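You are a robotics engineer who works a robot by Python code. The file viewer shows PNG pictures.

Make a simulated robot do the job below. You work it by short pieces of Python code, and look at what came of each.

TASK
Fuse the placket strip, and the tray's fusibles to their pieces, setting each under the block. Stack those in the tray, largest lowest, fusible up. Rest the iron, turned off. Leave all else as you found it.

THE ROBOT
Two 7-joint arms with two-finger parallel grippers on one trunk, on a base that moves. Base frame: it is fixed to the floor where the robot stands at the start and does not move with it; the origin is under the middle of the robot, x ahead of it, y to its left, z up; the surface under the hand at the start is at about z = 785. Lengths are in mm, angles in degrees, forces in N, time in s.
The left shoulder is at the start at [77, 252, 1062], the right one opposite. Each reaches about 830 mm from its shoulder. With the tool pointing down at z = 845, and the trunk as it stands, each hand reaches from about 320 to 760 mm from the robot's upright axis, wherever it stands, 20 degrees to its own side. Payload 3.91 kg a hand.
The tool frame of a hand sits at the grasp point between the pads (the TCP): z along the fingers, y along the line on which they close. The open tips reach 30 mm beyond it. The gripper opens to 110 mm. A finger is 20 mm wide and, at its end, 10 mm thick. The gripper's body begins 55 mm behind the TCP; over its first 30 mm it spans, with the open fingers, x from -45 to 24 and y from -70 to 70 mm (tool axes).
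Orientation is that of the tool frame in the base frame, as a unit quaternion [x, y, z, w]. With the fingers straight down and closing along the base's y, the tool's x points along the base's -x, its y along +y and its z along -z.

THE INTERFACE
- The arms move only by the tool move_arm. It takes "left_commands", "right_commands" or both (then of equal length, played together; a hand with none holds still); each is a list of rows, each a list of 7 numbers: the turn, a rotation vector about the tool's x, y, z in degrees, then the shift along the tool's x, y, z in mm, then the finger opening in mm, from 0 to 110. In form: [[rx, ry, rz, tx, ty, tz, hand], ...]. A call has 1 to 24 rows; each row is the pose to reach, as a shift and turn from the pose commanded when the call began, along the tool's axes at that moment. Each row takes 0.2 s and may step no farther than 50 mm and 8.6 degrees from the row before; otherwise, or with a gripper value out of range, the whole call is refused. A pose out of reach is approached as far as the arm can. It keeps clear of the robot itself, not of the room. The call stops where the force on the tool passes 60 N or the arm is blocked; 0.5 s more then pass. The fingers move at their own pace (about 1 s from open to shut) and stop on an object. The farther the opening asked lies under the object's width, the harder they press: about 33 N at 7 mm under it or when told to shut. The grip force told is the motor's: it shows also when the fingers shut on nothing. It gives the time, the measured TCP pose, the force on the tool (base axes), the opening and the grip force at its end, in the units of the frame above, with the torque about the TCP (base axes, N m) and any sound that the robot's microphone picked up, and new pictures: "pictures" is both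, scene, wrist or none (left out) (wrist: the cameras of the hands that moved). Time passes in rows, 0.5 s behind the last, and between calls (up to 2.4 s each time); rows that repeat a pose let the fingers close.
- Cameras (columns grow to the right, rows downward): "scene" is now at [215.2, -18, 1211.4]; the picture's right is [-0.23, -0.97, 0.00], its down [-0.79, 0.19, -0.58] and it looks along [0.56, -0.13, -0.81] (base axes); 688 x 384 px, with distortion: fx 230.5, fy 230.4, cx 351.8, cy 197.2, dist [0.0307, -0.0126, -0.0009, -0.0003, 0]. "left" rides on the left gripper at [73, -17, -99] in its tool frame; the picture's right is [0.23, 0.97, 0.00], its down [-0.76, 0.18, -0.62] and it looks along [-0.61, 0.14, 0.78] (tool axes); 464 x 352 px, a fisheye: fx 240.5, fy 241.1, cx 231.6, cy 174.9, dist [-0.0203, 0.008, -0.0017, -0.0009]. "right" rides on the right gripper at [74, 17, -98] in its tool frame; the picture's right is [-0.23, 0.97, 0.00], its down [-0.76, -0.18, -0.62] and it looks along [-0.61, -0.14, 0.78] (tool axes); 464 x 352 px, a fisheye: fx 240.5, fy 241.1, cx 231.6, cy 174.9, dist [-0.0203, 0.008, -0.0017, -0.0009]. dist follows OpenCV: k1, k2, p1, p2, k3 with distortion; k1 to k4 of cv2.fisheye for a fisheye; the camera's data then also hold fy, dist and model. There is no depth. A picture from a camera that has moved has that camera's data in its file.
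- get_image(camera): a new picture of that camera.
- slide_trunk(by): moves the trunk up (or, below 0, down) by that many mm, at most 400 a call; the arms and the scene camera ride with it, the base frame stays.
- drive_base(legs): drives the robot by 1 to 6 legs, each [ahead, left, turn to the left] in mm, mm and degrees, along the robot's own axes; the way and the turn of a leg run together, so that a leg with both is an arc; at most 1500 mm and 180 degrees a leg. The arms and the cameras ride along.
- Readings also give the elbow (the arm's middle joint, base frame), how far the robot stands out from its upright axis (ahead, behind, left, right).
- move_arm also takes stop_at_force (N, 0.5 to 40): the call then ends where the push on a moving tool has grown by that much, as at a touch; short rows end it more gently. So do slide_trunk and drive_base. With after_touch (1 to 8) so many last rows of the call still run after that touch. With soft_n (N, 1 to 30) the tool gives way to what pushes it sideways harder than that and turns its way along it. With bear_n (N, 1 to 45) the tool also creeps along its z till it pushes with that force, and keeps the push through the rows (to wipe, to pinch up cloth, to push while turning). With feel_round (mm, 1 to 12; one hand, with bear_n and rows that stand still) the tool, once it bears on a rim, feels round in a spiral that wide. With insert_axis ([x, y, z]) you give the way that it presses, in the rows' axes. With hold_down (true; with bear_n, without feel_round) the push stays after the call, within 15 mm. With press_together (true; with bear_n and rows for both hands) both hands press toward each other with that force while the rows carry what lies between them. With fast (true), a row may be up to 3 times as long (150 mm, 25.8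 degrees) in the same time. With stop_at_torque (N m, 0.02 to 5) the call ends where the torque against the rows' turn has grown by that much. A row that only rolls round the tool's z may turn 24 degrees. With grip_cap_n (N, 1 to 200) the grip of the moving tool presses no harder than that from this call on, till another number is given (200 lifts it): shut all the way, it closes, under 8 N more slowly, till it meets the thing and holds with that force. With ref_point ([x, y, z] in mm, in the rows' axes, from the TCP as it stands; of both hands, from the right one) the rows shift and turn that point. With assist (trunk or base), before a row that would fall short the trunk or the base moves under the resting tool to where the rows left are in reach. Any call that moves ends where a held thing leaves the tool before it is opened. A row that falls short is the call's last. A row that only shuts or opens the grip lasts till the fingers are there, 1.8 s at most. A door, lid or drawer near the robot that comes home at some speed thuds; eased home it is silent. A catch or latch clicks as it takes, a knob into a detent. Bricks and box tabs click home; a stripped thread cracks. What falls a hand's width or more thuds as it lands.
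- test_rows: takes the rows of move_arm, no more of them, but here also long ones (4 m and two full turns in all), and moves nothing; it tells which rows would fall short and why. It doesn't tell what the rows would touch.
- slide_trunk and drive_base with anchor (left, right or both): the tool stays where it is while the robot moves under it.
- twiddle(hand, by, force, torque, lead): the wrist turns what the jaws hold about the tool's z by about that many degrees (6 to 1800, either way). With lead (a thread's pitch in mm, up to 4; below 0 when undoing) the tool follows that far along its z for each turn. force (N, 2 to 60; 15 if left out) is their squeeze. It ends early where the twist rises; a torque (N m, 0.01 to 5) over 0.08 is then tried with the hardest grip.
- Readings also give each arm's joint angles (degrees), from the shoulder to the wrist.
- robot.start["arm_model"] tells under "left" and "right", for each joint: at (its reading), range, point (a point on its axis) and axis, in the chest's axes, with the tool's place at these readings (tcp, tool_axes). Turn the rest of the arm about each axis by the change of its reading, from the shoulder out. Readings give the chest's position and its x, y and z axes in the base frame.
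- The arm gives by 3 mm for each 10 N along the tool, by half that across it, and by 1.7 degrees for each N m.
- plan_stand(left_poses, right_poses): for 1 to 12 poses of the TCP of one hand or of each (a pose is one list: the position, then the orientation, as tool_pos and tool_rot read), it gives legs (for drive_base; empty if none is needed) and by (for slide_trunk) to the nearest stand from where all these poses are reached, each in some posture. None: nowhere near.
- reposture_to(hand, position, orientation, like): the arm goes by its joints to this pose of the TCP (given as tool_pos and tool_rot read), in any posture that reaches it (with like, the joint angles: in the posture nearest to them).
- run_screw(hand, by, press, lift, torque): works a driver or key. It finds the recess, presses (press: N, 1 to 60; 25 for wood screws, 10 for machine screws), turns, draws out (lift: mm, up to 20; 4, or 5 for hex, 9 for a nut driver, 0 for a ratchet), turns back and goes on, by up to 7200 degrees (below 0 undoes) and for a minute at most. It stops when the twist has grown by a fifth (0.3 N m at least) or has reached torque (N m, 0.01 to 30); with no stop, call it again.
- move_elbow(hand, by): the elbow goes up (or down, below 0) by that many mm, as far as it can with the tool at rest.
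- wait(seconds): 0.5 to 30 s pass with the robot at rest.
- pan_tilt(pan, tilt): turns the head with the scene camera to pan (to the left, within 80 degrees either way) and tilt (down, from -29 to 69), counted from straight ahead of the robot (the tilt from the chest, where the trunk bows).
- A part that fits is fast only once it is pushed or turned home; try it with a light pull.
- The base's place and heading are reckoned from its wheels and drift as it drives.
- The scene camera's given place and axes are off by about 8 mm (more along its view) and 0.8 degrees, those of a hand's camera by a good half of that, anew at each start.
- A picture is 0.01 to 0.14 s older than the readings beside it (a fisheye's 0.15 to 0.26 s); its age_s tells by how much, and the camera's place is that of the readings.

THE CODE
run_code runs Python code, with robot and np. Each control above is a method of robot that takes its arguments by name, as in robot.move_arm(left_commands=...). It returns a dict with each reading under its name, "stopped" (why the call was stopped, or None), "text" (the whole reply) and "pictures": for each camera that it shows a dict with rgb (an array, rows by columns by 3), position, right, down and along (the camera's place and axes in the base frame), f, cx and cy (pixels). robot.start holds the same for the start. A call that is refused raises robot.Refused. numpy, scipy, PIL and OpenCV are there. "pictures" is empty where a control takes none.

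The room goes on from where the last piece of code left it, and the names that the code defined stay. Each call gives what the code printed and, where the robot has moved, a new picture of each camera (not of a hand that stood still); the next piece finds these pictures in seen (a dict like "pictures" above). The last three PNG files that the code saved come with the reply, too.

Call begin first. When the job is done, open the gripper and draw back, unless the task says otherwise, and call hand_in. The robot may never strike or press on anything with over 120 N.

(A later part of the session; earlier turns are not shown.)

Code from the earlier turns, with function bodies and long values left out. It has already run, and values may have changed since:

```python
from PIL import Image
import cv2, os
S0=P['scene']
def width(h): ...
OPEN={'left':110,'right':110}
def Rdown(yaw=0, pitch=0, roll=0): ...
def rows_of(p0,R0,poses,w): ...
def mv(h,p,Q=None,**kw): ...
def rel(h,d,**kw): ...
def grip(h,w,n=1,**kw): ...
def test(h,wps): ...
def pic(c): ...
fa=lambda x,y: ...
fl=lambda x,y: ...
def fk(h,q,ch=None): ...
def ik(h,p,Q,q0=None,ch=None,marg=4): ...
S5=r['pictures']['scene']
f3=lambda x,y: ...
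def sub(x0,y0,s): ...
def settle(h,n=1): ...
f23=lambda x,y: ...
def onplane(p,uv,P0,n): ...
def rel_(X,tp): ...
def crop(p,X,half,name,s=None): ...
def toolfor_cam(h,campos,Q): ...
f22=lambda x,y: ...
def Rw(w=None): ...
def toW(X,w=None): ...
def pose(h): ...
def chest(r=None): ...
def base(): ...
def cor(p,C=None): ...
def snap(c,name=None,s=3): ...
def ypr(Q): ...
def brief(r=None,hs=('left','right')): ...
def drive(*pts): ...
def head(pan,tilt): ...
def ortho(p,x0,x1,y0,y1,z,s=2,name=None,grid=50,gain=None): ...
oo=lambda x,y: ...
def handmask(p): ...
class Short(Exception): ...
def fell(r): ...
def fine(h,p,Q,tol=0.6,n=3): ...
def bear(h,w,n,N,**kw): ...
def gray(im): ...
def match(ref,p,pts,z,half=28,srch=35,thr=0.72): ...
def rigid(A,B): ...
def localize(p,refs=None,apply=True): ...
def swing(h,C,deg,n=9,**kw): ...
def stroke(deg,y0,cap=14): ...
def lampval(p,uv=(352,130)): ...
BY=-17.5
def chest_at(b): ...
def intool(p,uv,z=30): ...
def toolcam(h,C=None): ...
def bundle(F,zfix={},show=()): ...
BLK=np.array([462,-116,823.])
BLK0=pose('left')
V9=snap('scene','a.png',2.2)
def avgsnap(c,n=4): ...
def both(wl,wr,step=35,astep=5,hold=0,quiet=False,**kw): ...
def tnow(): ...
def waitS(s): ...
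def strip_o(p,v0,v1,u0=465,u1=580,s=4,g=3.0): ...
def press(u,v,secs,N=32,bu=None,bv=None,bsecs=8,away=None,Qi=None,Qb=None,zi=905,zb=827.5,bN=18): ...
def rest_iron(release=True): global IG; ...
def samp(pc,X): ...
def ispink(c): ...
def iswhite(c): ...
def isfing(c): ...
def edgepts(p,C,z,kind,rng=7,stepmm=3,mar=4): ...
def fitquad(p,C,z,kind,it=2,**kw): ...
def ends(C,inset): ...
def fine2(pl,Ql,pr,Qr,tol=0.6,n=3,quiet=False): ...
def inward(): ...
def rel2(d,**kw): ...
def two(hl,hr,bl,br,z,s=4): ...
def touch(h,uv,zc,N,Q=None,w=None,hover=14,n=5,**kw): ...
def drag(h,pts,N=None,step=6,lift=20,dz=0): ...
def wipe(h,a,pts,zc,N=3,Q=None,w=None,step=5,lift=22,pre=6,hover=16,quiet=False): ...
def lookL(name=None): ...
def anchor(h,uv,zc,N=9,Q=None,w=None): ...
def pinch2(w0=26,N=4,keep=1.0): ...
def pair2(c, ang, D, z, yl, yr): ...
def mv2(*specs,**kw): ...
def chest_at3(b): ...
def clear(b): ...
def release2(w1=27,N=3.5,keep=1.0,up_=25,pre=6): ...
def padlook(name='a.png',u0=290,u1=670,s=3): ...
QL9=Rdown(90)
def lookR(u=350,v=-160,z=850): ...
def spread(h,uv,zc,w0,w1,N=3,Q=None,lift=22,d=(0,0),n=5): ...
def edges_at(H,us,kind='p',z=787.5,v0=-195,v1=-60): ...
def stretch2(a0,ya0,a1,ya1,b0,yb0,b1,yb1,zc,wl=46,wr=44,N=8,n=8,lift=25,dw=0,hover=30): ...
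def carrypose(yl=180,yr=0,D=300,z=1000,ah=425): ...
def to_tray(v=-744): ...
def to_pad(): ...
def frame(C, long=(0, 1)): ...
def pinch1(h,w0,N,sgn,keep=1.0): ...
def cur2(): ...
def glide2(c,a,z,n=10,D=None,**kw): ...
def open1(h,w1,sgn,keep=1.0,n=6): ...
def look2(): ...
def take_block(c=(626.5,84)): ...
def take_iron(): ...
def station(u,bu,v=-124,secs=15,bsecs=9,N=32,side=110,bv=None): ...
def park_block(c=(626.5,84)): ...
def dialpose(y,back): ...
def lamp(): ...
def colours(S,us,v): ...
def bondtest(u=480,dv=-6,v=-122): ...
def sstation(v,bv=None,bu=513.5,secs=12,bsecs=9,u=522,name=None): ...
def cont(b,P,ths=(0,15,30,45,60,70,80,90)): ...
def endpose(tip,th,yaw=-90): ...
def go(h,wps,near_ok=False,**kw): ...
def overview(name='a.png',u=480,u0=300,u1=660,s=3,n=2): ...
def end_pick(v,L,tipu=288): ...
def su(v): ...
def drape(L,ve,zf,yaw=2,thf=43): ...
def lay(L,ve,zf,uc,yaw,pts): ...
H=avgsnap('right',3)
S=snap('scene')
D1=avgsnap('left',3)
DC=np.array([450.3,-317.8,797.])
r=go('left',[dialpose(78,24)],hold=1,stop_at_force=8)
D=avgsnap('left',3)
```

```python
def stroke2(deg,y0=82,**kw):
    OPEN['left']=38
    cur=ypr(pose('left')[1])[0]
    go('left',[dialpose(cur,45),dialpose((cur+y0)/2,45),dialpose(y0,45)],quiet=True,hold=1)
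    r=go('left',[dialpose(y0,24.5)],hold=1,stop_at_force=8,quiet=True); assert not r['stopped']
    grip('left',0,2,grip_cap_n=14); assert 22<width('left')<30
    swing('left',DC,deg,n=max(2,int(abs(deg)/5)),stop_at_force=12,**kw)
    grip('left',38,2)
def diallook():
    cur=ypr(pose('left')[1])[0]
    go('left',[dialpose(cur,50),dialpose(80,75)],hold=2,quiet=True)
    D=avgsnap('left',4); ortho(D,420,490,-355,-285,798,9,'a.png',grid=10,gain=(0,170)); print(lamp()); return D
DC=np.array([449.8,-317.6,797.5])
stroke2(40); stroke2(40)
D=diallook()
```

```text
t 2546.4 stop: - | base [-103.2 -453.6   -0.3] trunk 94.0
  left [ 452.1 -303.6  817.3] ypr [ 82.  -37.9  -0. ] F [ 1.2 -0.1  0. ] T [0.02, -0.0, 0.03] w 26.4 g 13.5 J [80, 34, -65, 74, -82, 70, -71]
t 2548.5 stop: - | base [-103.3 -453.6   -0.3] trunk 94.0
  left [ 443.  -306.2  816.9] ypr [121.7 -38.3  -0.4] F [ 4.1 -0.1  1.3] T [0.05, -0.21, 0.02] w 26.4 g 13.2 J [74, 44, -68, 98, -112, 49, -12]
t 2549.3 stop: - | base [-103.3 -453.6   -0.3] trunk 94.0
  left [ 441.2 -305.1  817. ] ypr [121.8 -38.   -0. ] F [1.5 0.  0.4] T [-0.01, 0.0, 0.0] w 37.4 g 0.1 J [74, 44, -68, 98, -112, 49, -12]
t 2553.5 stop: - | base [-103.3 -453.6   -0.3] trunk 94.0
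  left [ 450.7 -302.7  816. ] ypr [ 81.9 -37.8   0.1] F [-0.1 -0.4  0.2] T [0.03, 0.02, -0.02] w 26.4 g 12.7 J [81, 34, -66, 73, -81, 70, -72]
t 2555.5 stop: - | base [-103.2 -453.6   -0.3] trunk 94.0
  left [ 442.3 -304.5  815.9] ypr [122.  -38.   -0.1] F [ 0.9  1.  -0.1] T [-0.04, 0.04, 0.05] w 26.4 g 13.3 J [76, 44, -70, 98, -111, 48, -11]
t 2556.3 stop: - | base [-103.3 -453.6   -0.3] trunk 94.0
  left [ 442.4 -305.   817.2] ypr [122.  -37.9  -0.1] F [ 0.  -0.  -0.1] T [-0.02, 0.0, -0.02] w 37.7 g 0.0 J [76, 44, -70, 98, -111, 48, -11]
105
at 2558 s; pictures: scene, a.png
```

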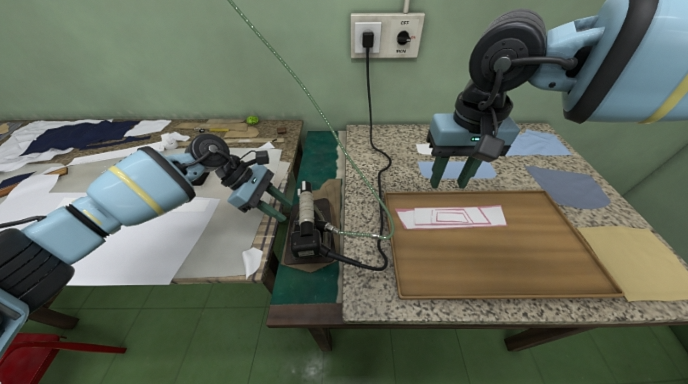

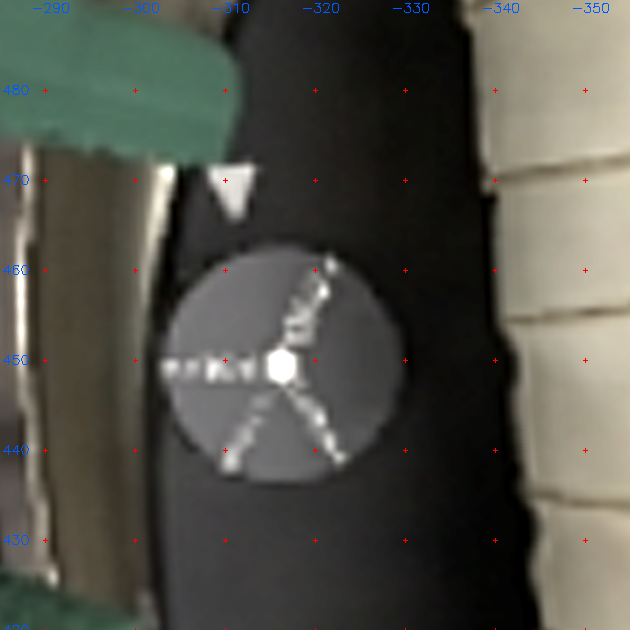

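```python
OPEN['left']=38
go('left',[dialpose(80,45)],quiet=True,hold=1)
r=go('left',[dialpose(80,24.5)],hold=1,stop_at_force=8,quiet=True); assert not r['stopped']
grip('left',0,2,grip_cap_n=14)
r=swing('left',DC,26,n=5,stop_at_force=12); print(r['text'][-400:])
r=swing('left',DC,14,n=10,stop_at_torque=0.1); print(r['text'])
grip('left',38,2)
D=diallook()
```

```text
t 2561.8 stop: - | base [-103.3 -453.6   -0.3] trunk 94.0
  left [ 452.8 -301.5  817.2] ypr [ 79.8 -38.1   0.2] F [-1.4  0.3  0.1] T [0.03, 0.14, -0.04] w 26.5 g 12.2 J [82, 34, -67, 72, -80, 71, -74]
t 2563.3 stop: - | base [-103.3 -453.6   -0.3] trunk 94.0
  left [ 445.9 -302.5  817. ] ypr [105.9 -38.3   0. ] F [-3.9  1.1  0.3] T [0.01, 0.03, -0.04] w 26.5 g 13.4 J [78, 42, -69, 89, -93, 52, -40]
-119.0]
right_elbow: [135.1, -825.6, 1242.4]
left joints allow a turn about the tool's z of: [130.0, -210.0]
trunk travel left (down, up): [-421.0, 94.0]
robot x, y, heading: [-191.2, -392.7, 0.9]
stands out: [600.0, 282.0, 532.0, 510.0]
chest position: [-154.7, -391.6, 1167.2]
chest axes: [[0.9095, 0.0138, -0.4155], [-0.0152, 0.9999, -0.0001], [0.4154, 0.0064, 0.9096]]
head pan, tilt: [0.1, 50.0]
t 2565.4 stop: stopped in row 8 (left hand): the torque grew by the amount asked; the commanded pose is now the measured one | base [-103.3 -453.6   -0.3] trunk 93.0
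  left [ 443.9 -303.1  815.7] ypr [115.1 -38.4  -0.2] F [-0.2 -0.2  0.7] T [0.06, -0.1, 0.02] w 26.5 g 12.4 J [77, 44, -70, 94, -102, 48, -24]
time_s: 2565.4
left_tool_pos: [352.8, -230.8, 815.7]
left_tool_rot: [0.802, -0.499, 0.28, 0.172]
left_wrist_force: [-0.2, -0.2, 0.7]
left_wrist_torque: [0.06, -0.1, 0.02]
left_gripper_width: 26.5
left_grip_force: 12.4
left_joint angles: [76.6, 43.9, -69.7, 94.1, -102.2, 48.4, -24.2]
left_elbow: [70.1, 73.6, 1009.3]
right_tool_pos: [305.0, -568.6, 1028.9]
right_tool_rot: [-0.008, 1.0, -0.001, 0.001]
right_wrist_force: [0.0, 0.6, 0.5]
right_wrist_torque: [-0.02, -0.02, -0.02]
right_gripper_width: 39.7
right_grip_force: 0.0
right_joint angles: [134.0, 38.8, -105.3, 102.6, -75.9, 84.0, -118.9]
right_elbow: [135.1, -825.6, 1242.4]
left joints allow a turn about the tool's z of: [150.0, -200.0]
trunk travel left (down, up): [-421.0, 93.0]
robot x, y, heading: [-191.2, -392.7, 0.9]
stands out: [592.0, 282.0, 539.0, 510.0]
chest position: [-154.5, -391.7, 1167.2]
chest axes: [[0.9094, 0.0138, -0.4157], [-0.0152, 0.9999, 0.0], [0.4156, 0.0063, 0.9095]]
head pan, tilt: [0.1, 50.0]
stopped in row 8 (left hand): the torque grew by the amount asked; the commanded pose is now the measured one
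t 2566.2 stop: - | base [-103.3 -453.6   -0.3] trunk 93.0
  left [ 444.  -303.   815.6] ypr [115.1 -38.4  -0.2] F [0.2 0.1 0.3] T [0.03, 0.05, 0.0] w 37.6 g 0.1 J [77, 44, -70, 94, -102, 48, -24]
150
at 2568 s; pictures: scene, a.png
```

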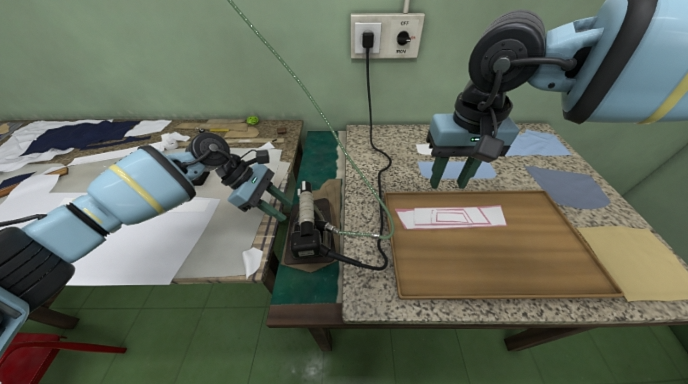

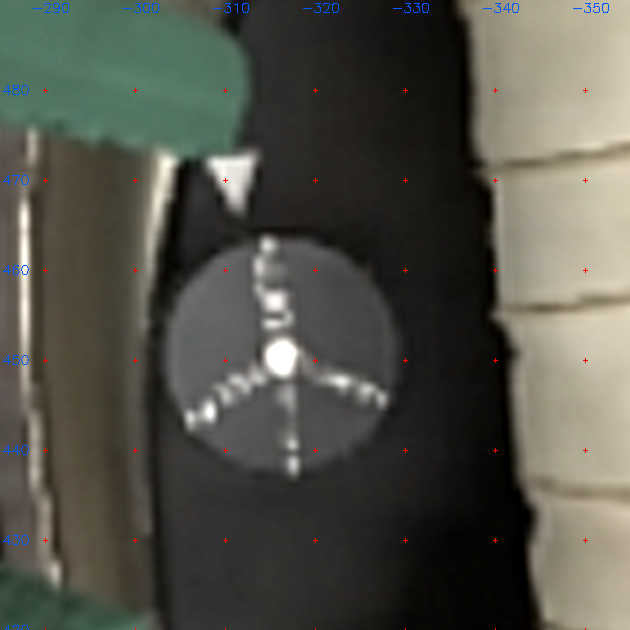

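```python
go('left',[dialpose(90,120),([380,-170,960],Rdown(100,-15)),([255,-112,1000],QL9)],quiet=True)
grip('left',88,1,grip_cap_n=200)
go('right',[([298,-671,1060],Rdown(0))],quiet=True)
S=to_pad()
print(BLK,BY,BLK0)
go('left',[([560,130,960],QL9),([626,84,920],QL9)],quiet=True,hold=1)
HL=snap('left')
ortho(HL,540,720,-20,190,820,3,'a.png',grid=20);
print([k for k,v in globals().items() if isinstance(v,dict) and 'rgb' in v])
```

```text
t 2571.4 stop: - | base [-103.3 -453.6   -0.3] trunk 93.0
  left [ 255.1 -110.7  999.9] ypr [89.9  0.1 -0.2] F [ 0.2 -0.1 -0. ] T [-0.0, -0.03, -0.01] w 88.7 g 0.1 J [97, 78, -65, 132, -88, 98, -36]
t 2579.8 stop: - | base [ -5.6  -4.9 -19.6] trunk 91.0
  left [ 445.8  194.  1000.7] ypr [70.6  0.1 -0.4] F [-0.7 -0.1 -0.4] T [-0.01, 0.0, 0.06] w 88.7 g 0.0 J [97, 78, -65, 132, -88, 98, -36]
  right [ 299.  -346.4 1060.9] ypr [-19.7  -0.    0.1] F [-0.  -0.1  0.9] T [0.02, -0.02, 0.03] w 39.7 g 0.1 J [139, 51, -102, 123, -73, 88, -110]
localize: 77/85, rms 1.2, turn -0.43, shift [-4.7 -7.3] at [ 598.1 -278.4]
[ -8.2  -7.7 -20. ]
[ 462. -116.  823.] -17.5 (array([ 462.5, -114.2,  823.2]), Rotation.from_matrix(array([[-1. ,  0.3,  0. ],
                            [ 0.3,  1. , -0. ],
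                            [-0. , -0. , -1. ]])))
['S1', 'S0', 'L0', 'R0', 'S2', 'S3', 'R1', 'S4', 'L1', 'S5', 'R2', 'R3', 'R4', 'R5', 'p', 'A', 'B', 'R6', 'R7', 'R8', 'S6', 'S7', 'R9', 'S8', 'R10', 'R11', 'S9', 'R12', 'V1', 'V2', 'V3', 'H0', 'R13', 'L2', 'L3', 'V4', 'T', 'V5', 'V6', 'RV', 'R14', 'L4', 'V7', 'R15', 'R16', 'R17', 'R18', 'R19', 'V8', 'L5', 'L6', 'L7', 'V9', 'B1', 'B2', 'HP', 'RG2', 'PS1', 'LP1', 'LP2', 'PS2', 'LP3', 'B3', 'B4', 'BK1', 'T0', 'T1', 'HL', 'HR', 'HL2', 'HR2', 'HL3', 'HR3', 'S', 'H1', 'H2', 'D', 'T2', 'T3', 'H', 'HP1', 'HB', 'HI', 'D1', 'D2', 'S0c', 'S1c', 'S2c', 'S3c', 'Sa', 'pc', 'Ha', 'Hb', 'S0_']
at 2582 s; pictures: scene, right, left, a.png
```

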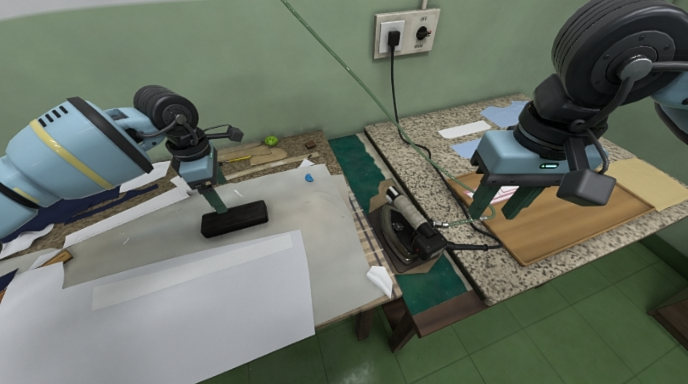

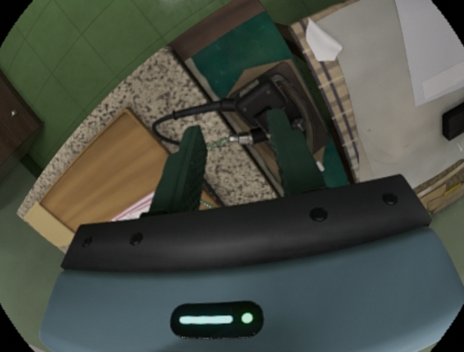

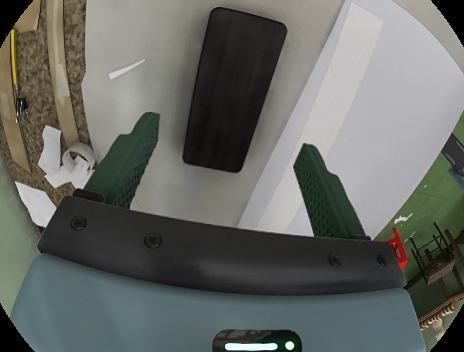

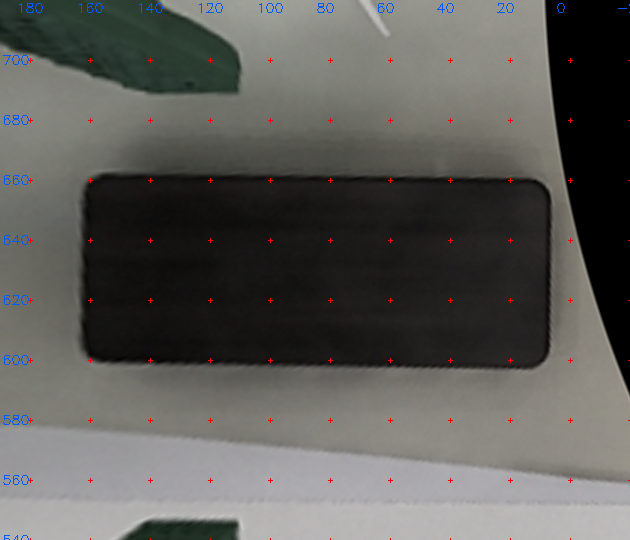

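```python
OPEN['left']=88
go('left',[([630,85.5,870],QL9),([630,85.5,835],QL9)],quiet=True,hold=1)
mv('left',[630,85.5,822.5],QL9,hold=1,quiet=True,stop_at_force=8)
grip('left',0,3); assert 62<width('left')<69
QH=Rdown(-17.5)
wps=[([630,85,890],QL9),([540,0,890],Rdown(35)),([462.5,-115,880],QH),([462.5,-115,836],QH)]
test('left',wps)
go('left',wps,hold=1,quiet=True)
fine('left',[462.5,-115,831],QH,tol=1.2,n=2)
mv('left',[462.5,-115,815],QH,stop_at_force=6)
grip('left',88,2); rel('left',[0,0,90],quiet=True)
go('left',[([470,60,980],Rdown(30)),([452,180,1000],Rdown(70))],quiet=True,hold=1)
S=avgsnap('scene',3)
Image.fromarray(np.hstack([ortho(h,280,980,-300,100,790,1.3,grid=50) for h in (S0,S)])).save('a.png')
```

```text
t 2584.9 stop: - | base [ -8.   -7.7 -20. ] trunk 91.0
  left [629.9  87.6 821.6] ypr [90.2 -0.2 -0.1] F [-0.3 -0.2 -0.1] T [0.14, 0.11, 0.02] w 65.5 g 33.1 J [89, 43, -75, 79, -108, 84, -36]
every row is in reach
t 2591.4 stop: - | base [ -8.   -7.7 -20. ] trunk 91.0
  left [ 462.3 -116.2  830.9] ypr [-17.5  -0.3  -0. ] F [ 1.5 -0.2 -3.2] T [-0.0, -0.04, 0.01] w 65.5 g 32.8 J [94, 22, -87, 93, -109, 86, -106]
t 2592.8 stop: stopped in row 1 (left hand): the force on the tool changed by as much as was asked; the commanded pose now li | base [ -8.   -7.7 -20. ] trunk 91.0
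  left [ 463.2 -114.1  821.9] ypr [-17.6  -0.2   0.1] F [-0.1 -0.7 -2.9] T [0.03, 0.01, 0.02] w 65.5 g 33.0 J [93, 22, -88, 93, -110, 86, -106]
t 2593.5 stop: - | base [ -8.   -7.7 -20. ] trunk 91.0
  left [ 463.2 -114.1  821.9] ypr [-17.6  -0.2   0.1] F [-0.4 -0.1 -0.3] T [0.02, 0.03, 0.02] w 87.7 g 0.1 J [93, 22, -88, 93, -110, 86, -106]
at 2598 s; pictures: scene, left, a.png
```

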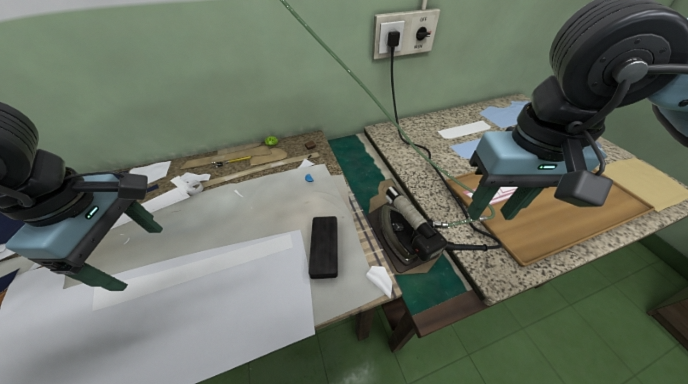

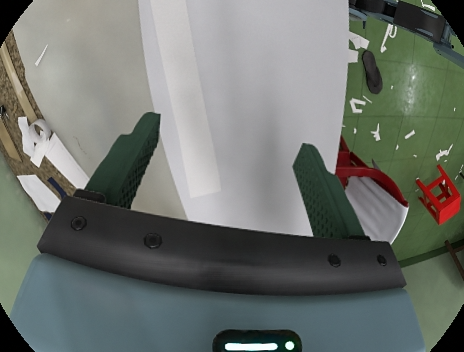

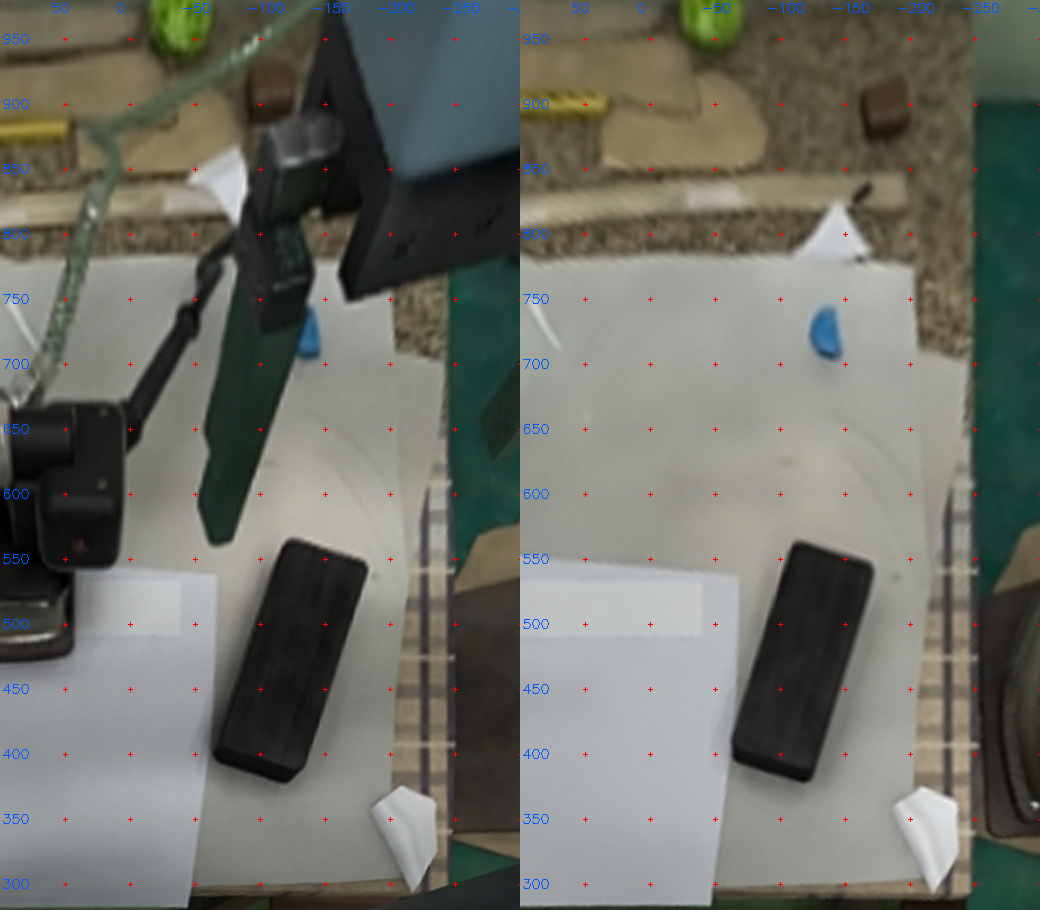

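```python
print(list(S0.keys()))
st=robot.start['pictures']['scene']
print(np.abs(st['rgb'].astype(int)-S0['rgb'].astype(int)).mean())
for k in ['S0','S1','S2','S3','S4','S5','S6','S7','S8','S9','V1','V2','V3','V4','V5','V6','V7','V8','V9','B1','B2','B3','B4','BK1']:
    d=globals()[k]; print(k,d.get('cam'),np.round(d['position']),np.round(d['along'],2),d.get('t',''))
ims=[]
for k in ['S0','S5','S7','V9']:
    im=ortho(globals()[k],740,1000,-280,260,785,2,grid=50); cv2.putText(im,k,(500,500),0,1,(255,0,0),2); ims.append(im)
im=ortho(S,740,1000,-280,260,785,2,grid=50)
Image.fromarray(np.vstack(ims[:2])).save('a.png'); Image.fromarray(np.vstack(ims[2:]+[im])).save('b.png')
Image.fromarray(st['rgb']).resize((1376,768),Image.BICUBIC).save('c.png')
```

```text
['position', 'right', 'down', 'along', 'f', 'cx', 'cy', 'fy', 'dist', 'model', 'age_s', 'rgb', 'cam']
0.0
S0 scene [ 215.  -18. 1211.] [ 0.6 -0.1 -0.8] 
S1 scene [ 190.  -73. 1225.] [ 0.4 -0.6 -0.7] 
S2 scene [ 131.  -72. 1350.] [ 0.3 -0.6 -0.8] 
S3 scene [ 180.  -51. 1387.] [ 0.8 -0.5 -0.4] 
S4 scene [ 139.  -89. 1381.] [ 0.4 -0.8 -0.5] 
S5 scene [ 178.  -20. 1353.] [ 0.7 -0.2 -0.7] 
S6 scene [ 181.  -20. 1352.] [ 0.7 -0.2 -0.7] 
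S7 scene [ 167.  -54. 1358.] [ 0.6 -0.4 -0.7] 
S8 scene [ 167.  -54. 1358.] [ 0.6 -0.4 -0.7] 
S9 scene [ 168.  -53. 1354.] [ 0.6 -0.4 -0.7] 
V1 scene [ 183.   52. 1410.] [ 0.8  0.5 -0.2] 
V2 scene [ 120.  100. 1410.] [ 0.2  0.9 -0.2] 
V3 scene [ 179.  -40. 1445.] [ 0.9 -0.4  0.2] 
V4 scene [ 162.   79. 1398.] [ 0.6  0.7 -0.3] 
V5 scene [ 115. -102. 1404.] [ 0.2 -1.  -0.2] 
V6 scene [ -58.  -43. 1349.] [ 0.6 -0.5 -0.6] 
V7 scene [-126. -632. 1338.] [ 0.6 -0.3 -0.7] 113.0
V8 scene [ -49. -457. 1327.] [ 0.6 -0.2 -0.7] 176.5
V9 scene [ 234.  131. 1333.] [ 0.6 -0.2 -0.8] 300.5
B1 right [457. -48. 990.] [ 0.6 -0.3 -0.8] 305.3
B2 right [513. 154. 987.] [ 0.6 -0.3 -0.8] 307.1
B3 right [458. -42. 989.] [ 0.6 -0.3 -0.8] 573.9
B4 right [497.  99. 991.] [ 0.6 -0.3 -0.8] 577.1
BK1 right [ 606. -302.  999.] [ 0.8 -0.3 -0.5] 579.9
at 2598 s; pictures: a.png, b.png, c.png
```

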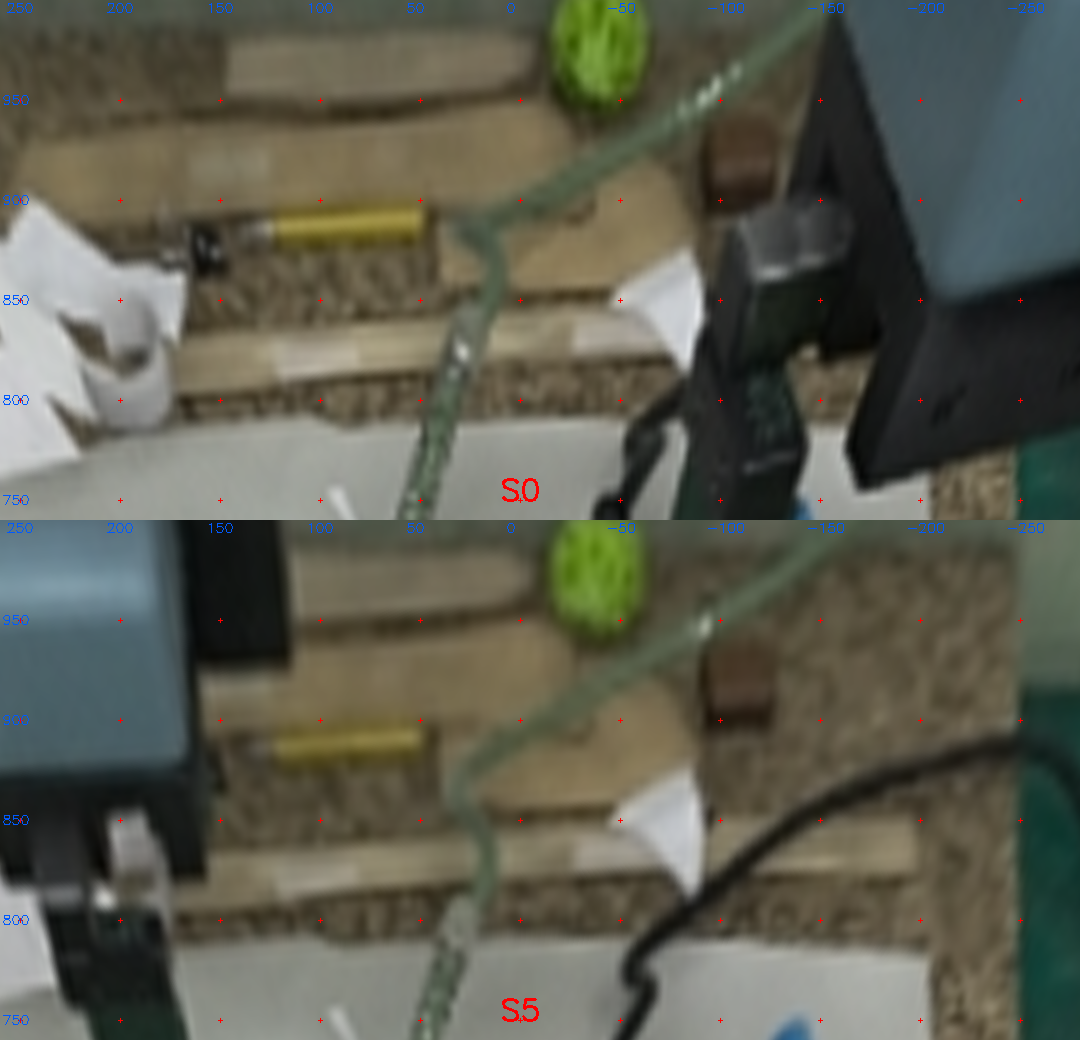

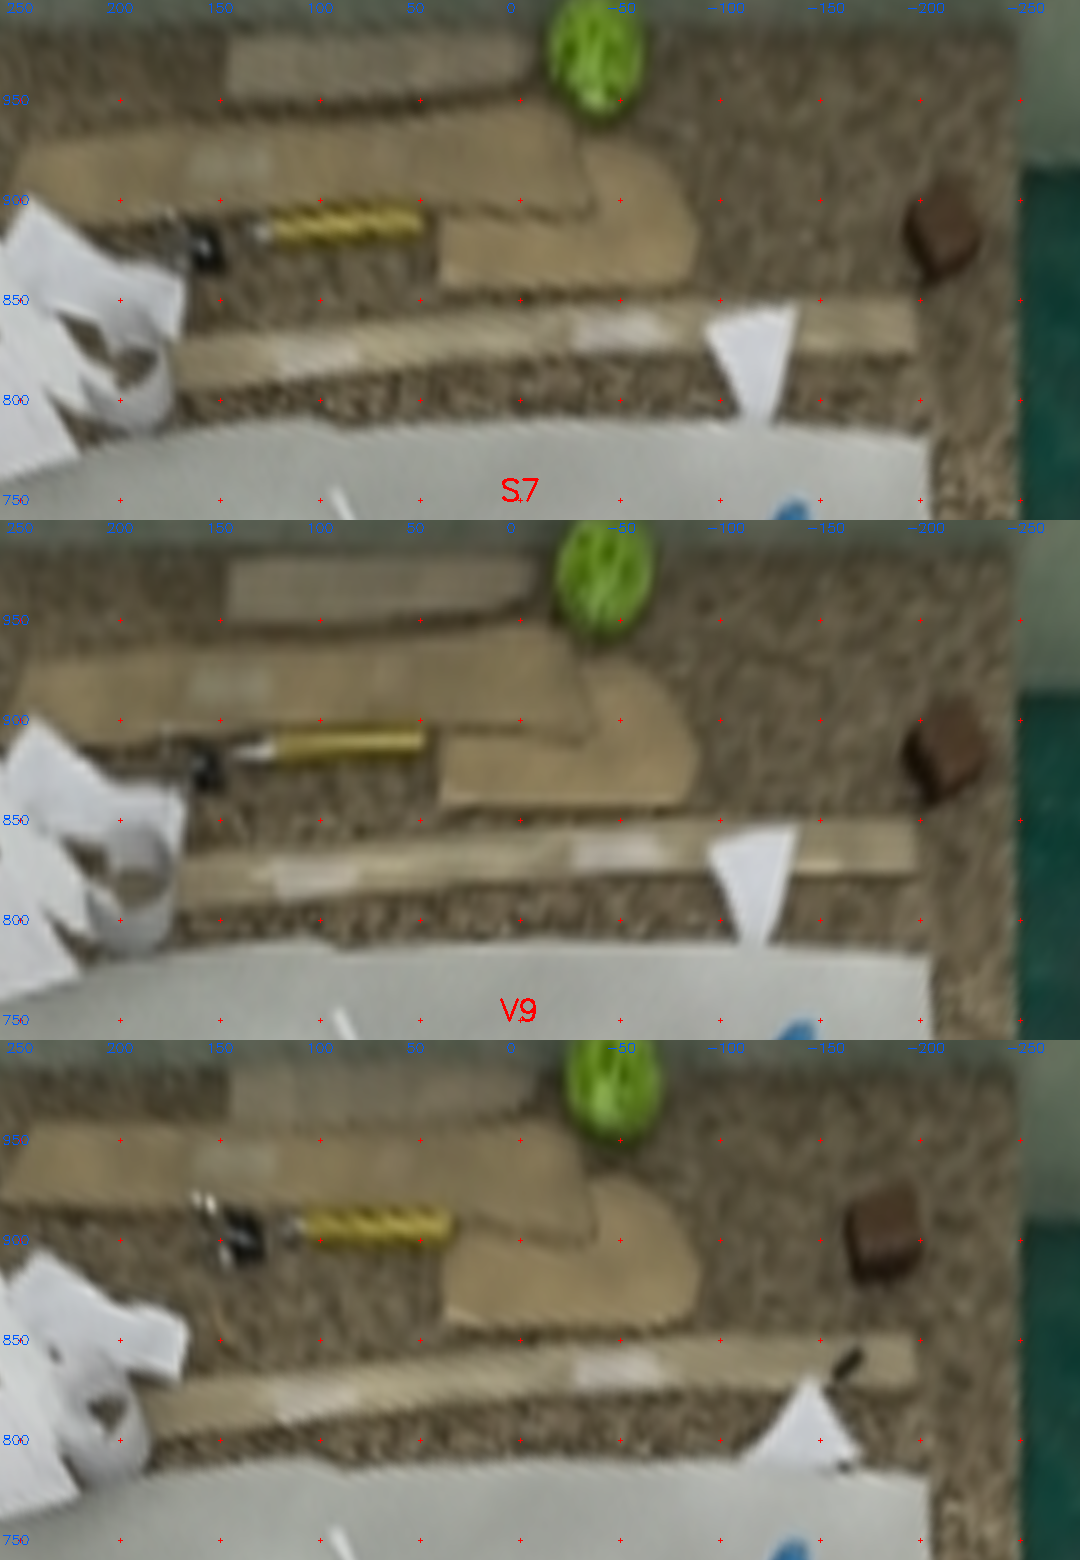

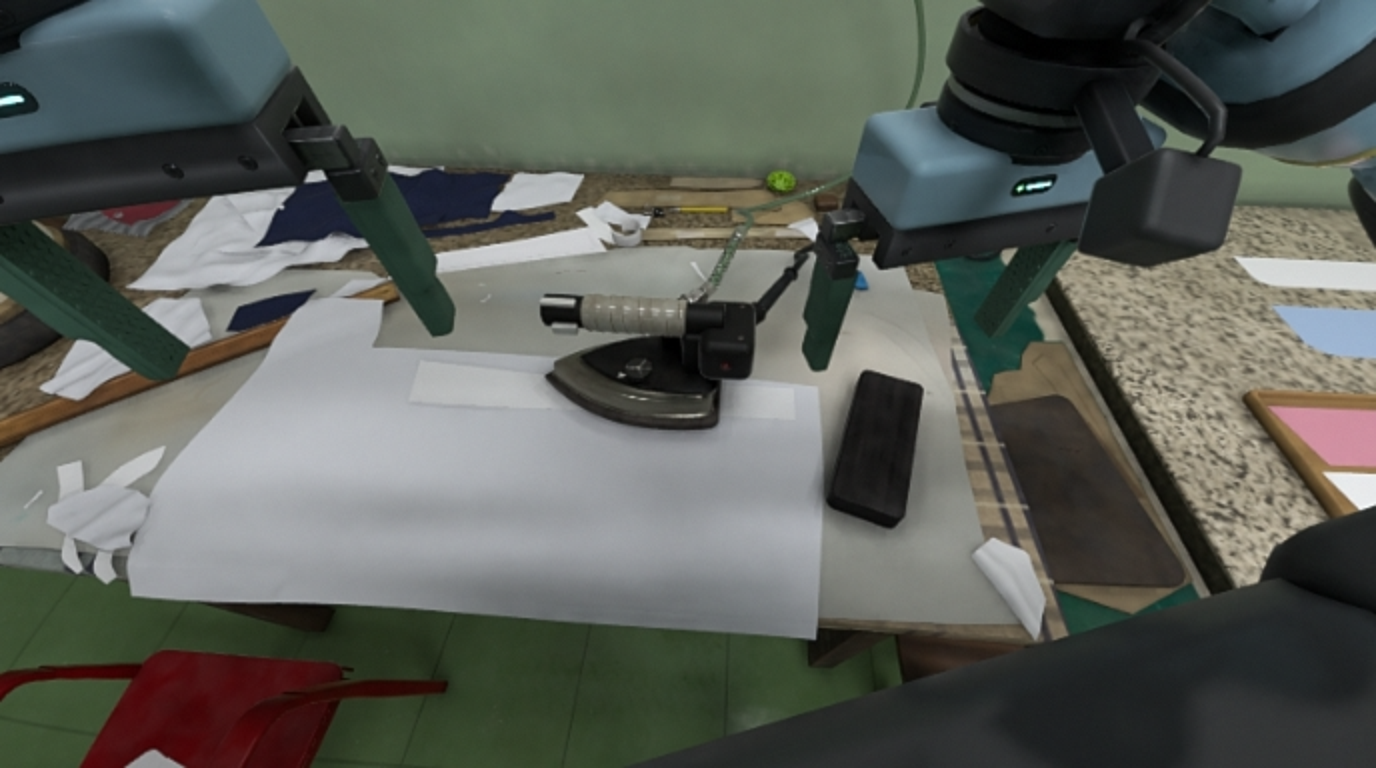

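```python
print(S['position'],S['along'],S5['position'],S5['along'],S5['right'])
drive((-60,-5,-10),(-10,0,0)); p=snap('scene'); localize(p); print(base())
print(pose('left')[0],pose('right')[0])
head(-13,22); N1=avgsnap('scene',4); print(N1['position'],N1['along'])
Image.fromarray(np.vstack([np.array(Image.fromarray(h['rgb'].astype(np.uint8)).resize((1376,768),Image.BICUBIC)) for h in (S5,N1)])).save('a.png')
```

```text
[  72.3   -5.6 1325. ] [ 0.6 -0.2 -0.8] [ 178.2  -20.  1353. ] [ 0.7 -0.2 -0.7] [-0.2 -1.   0. ]
t 2600.8 stop: - | base [-12.5  -1.5   0.1] trunk 91.0
  left [353.9 334.3 999.6] ypr [90.3 -0.   0. ] F [ 0.3  0.4 -0.1] T [0.02, 0.01, 0.0] w 87.7 g 0.0 J [98, 76, -66, 131, -88, 98, -35]
  right [ 393.8 -216.7 1060.9] ypr [ 0.2 -0.   0. ] F [-0.3  0.5  0.1] T [-0.01, -0.03, -0.01] w 39.7 g 0.1 J [139, 51, -102, 123, -73, 88, -110]
localize: 66/78, rms 1.0, turn -0.26, shift [-0.7 -3.3] at [604.4 -68.7]
[-12.8  -1.9  -0.2]
[355.1 332.1 999.6] [ 392.4 -219.  1060.9]
[  97.9   44.7 1371.5] [ 0.9 -0.2 -0.4]
at 2602 s; pictures: scene, right, left, a.png
```

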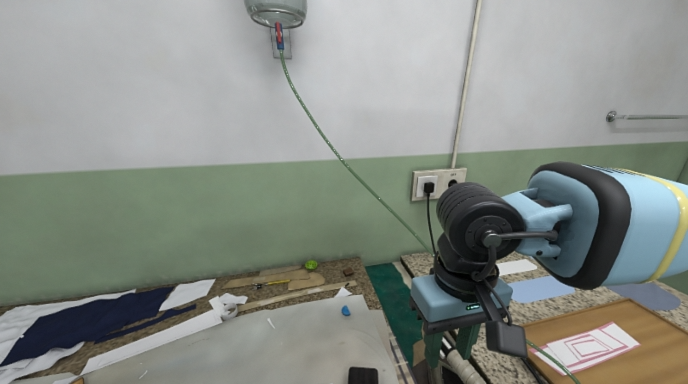

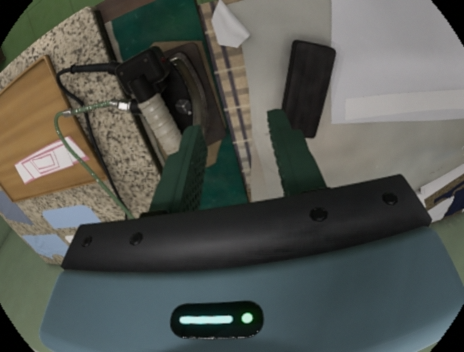

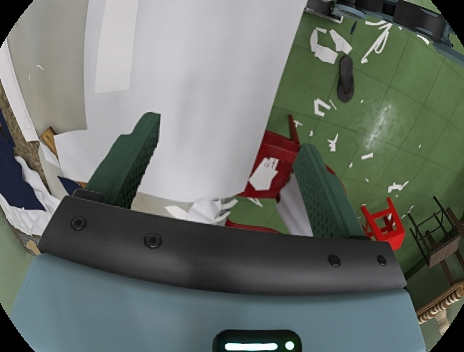

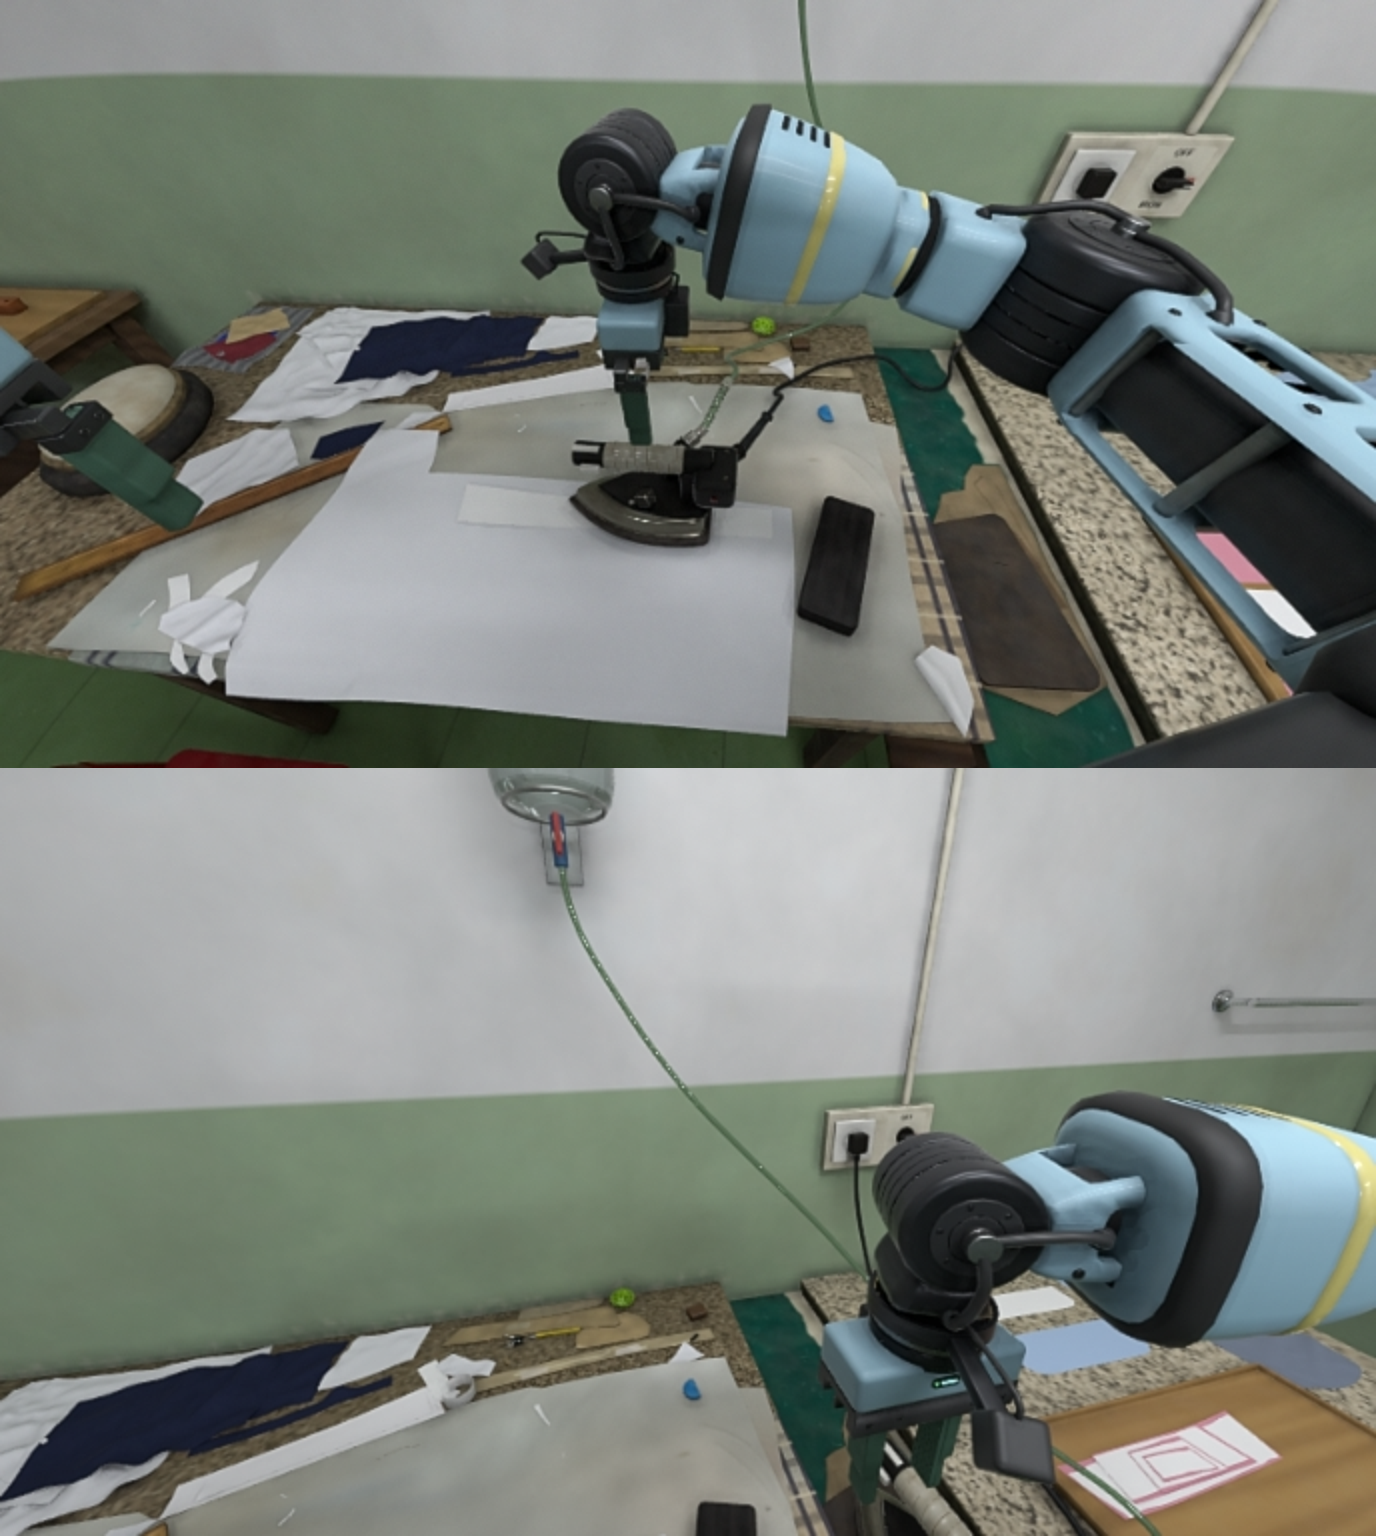

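```python
go('left',[([250,400,1000],QL9)],quiet=True)
go('right',[([340,-330,1060],Rdown(0))],quiet=True)
head(-13,46); N1=avgsnap('scene',5)
head(15,44); N2=avgsnap('scene',5)
a=ortho(S0,640,1000,-280,900,783,1.15,grid=50); b=ortho(S5,640,1000,-280,900,783,1.15,grid=50); c=ortho(N1,640,1000,-280,900,783,1.15,grid=50); d=ortho(V9,640,1000,-280,900,783,1.15,grid=50)
Image.fromarray(np.vstack([a,b,d,c])).save('a.png')
Image.fromarray(np.vstack([ortho(h,260,700,-280,1000,786,1.05,grid=50) for h in (S0,S5,N2)])).save('b.png')
```

```text
at 2607 s; pictures: scene, right, left, a.png, b.png
```

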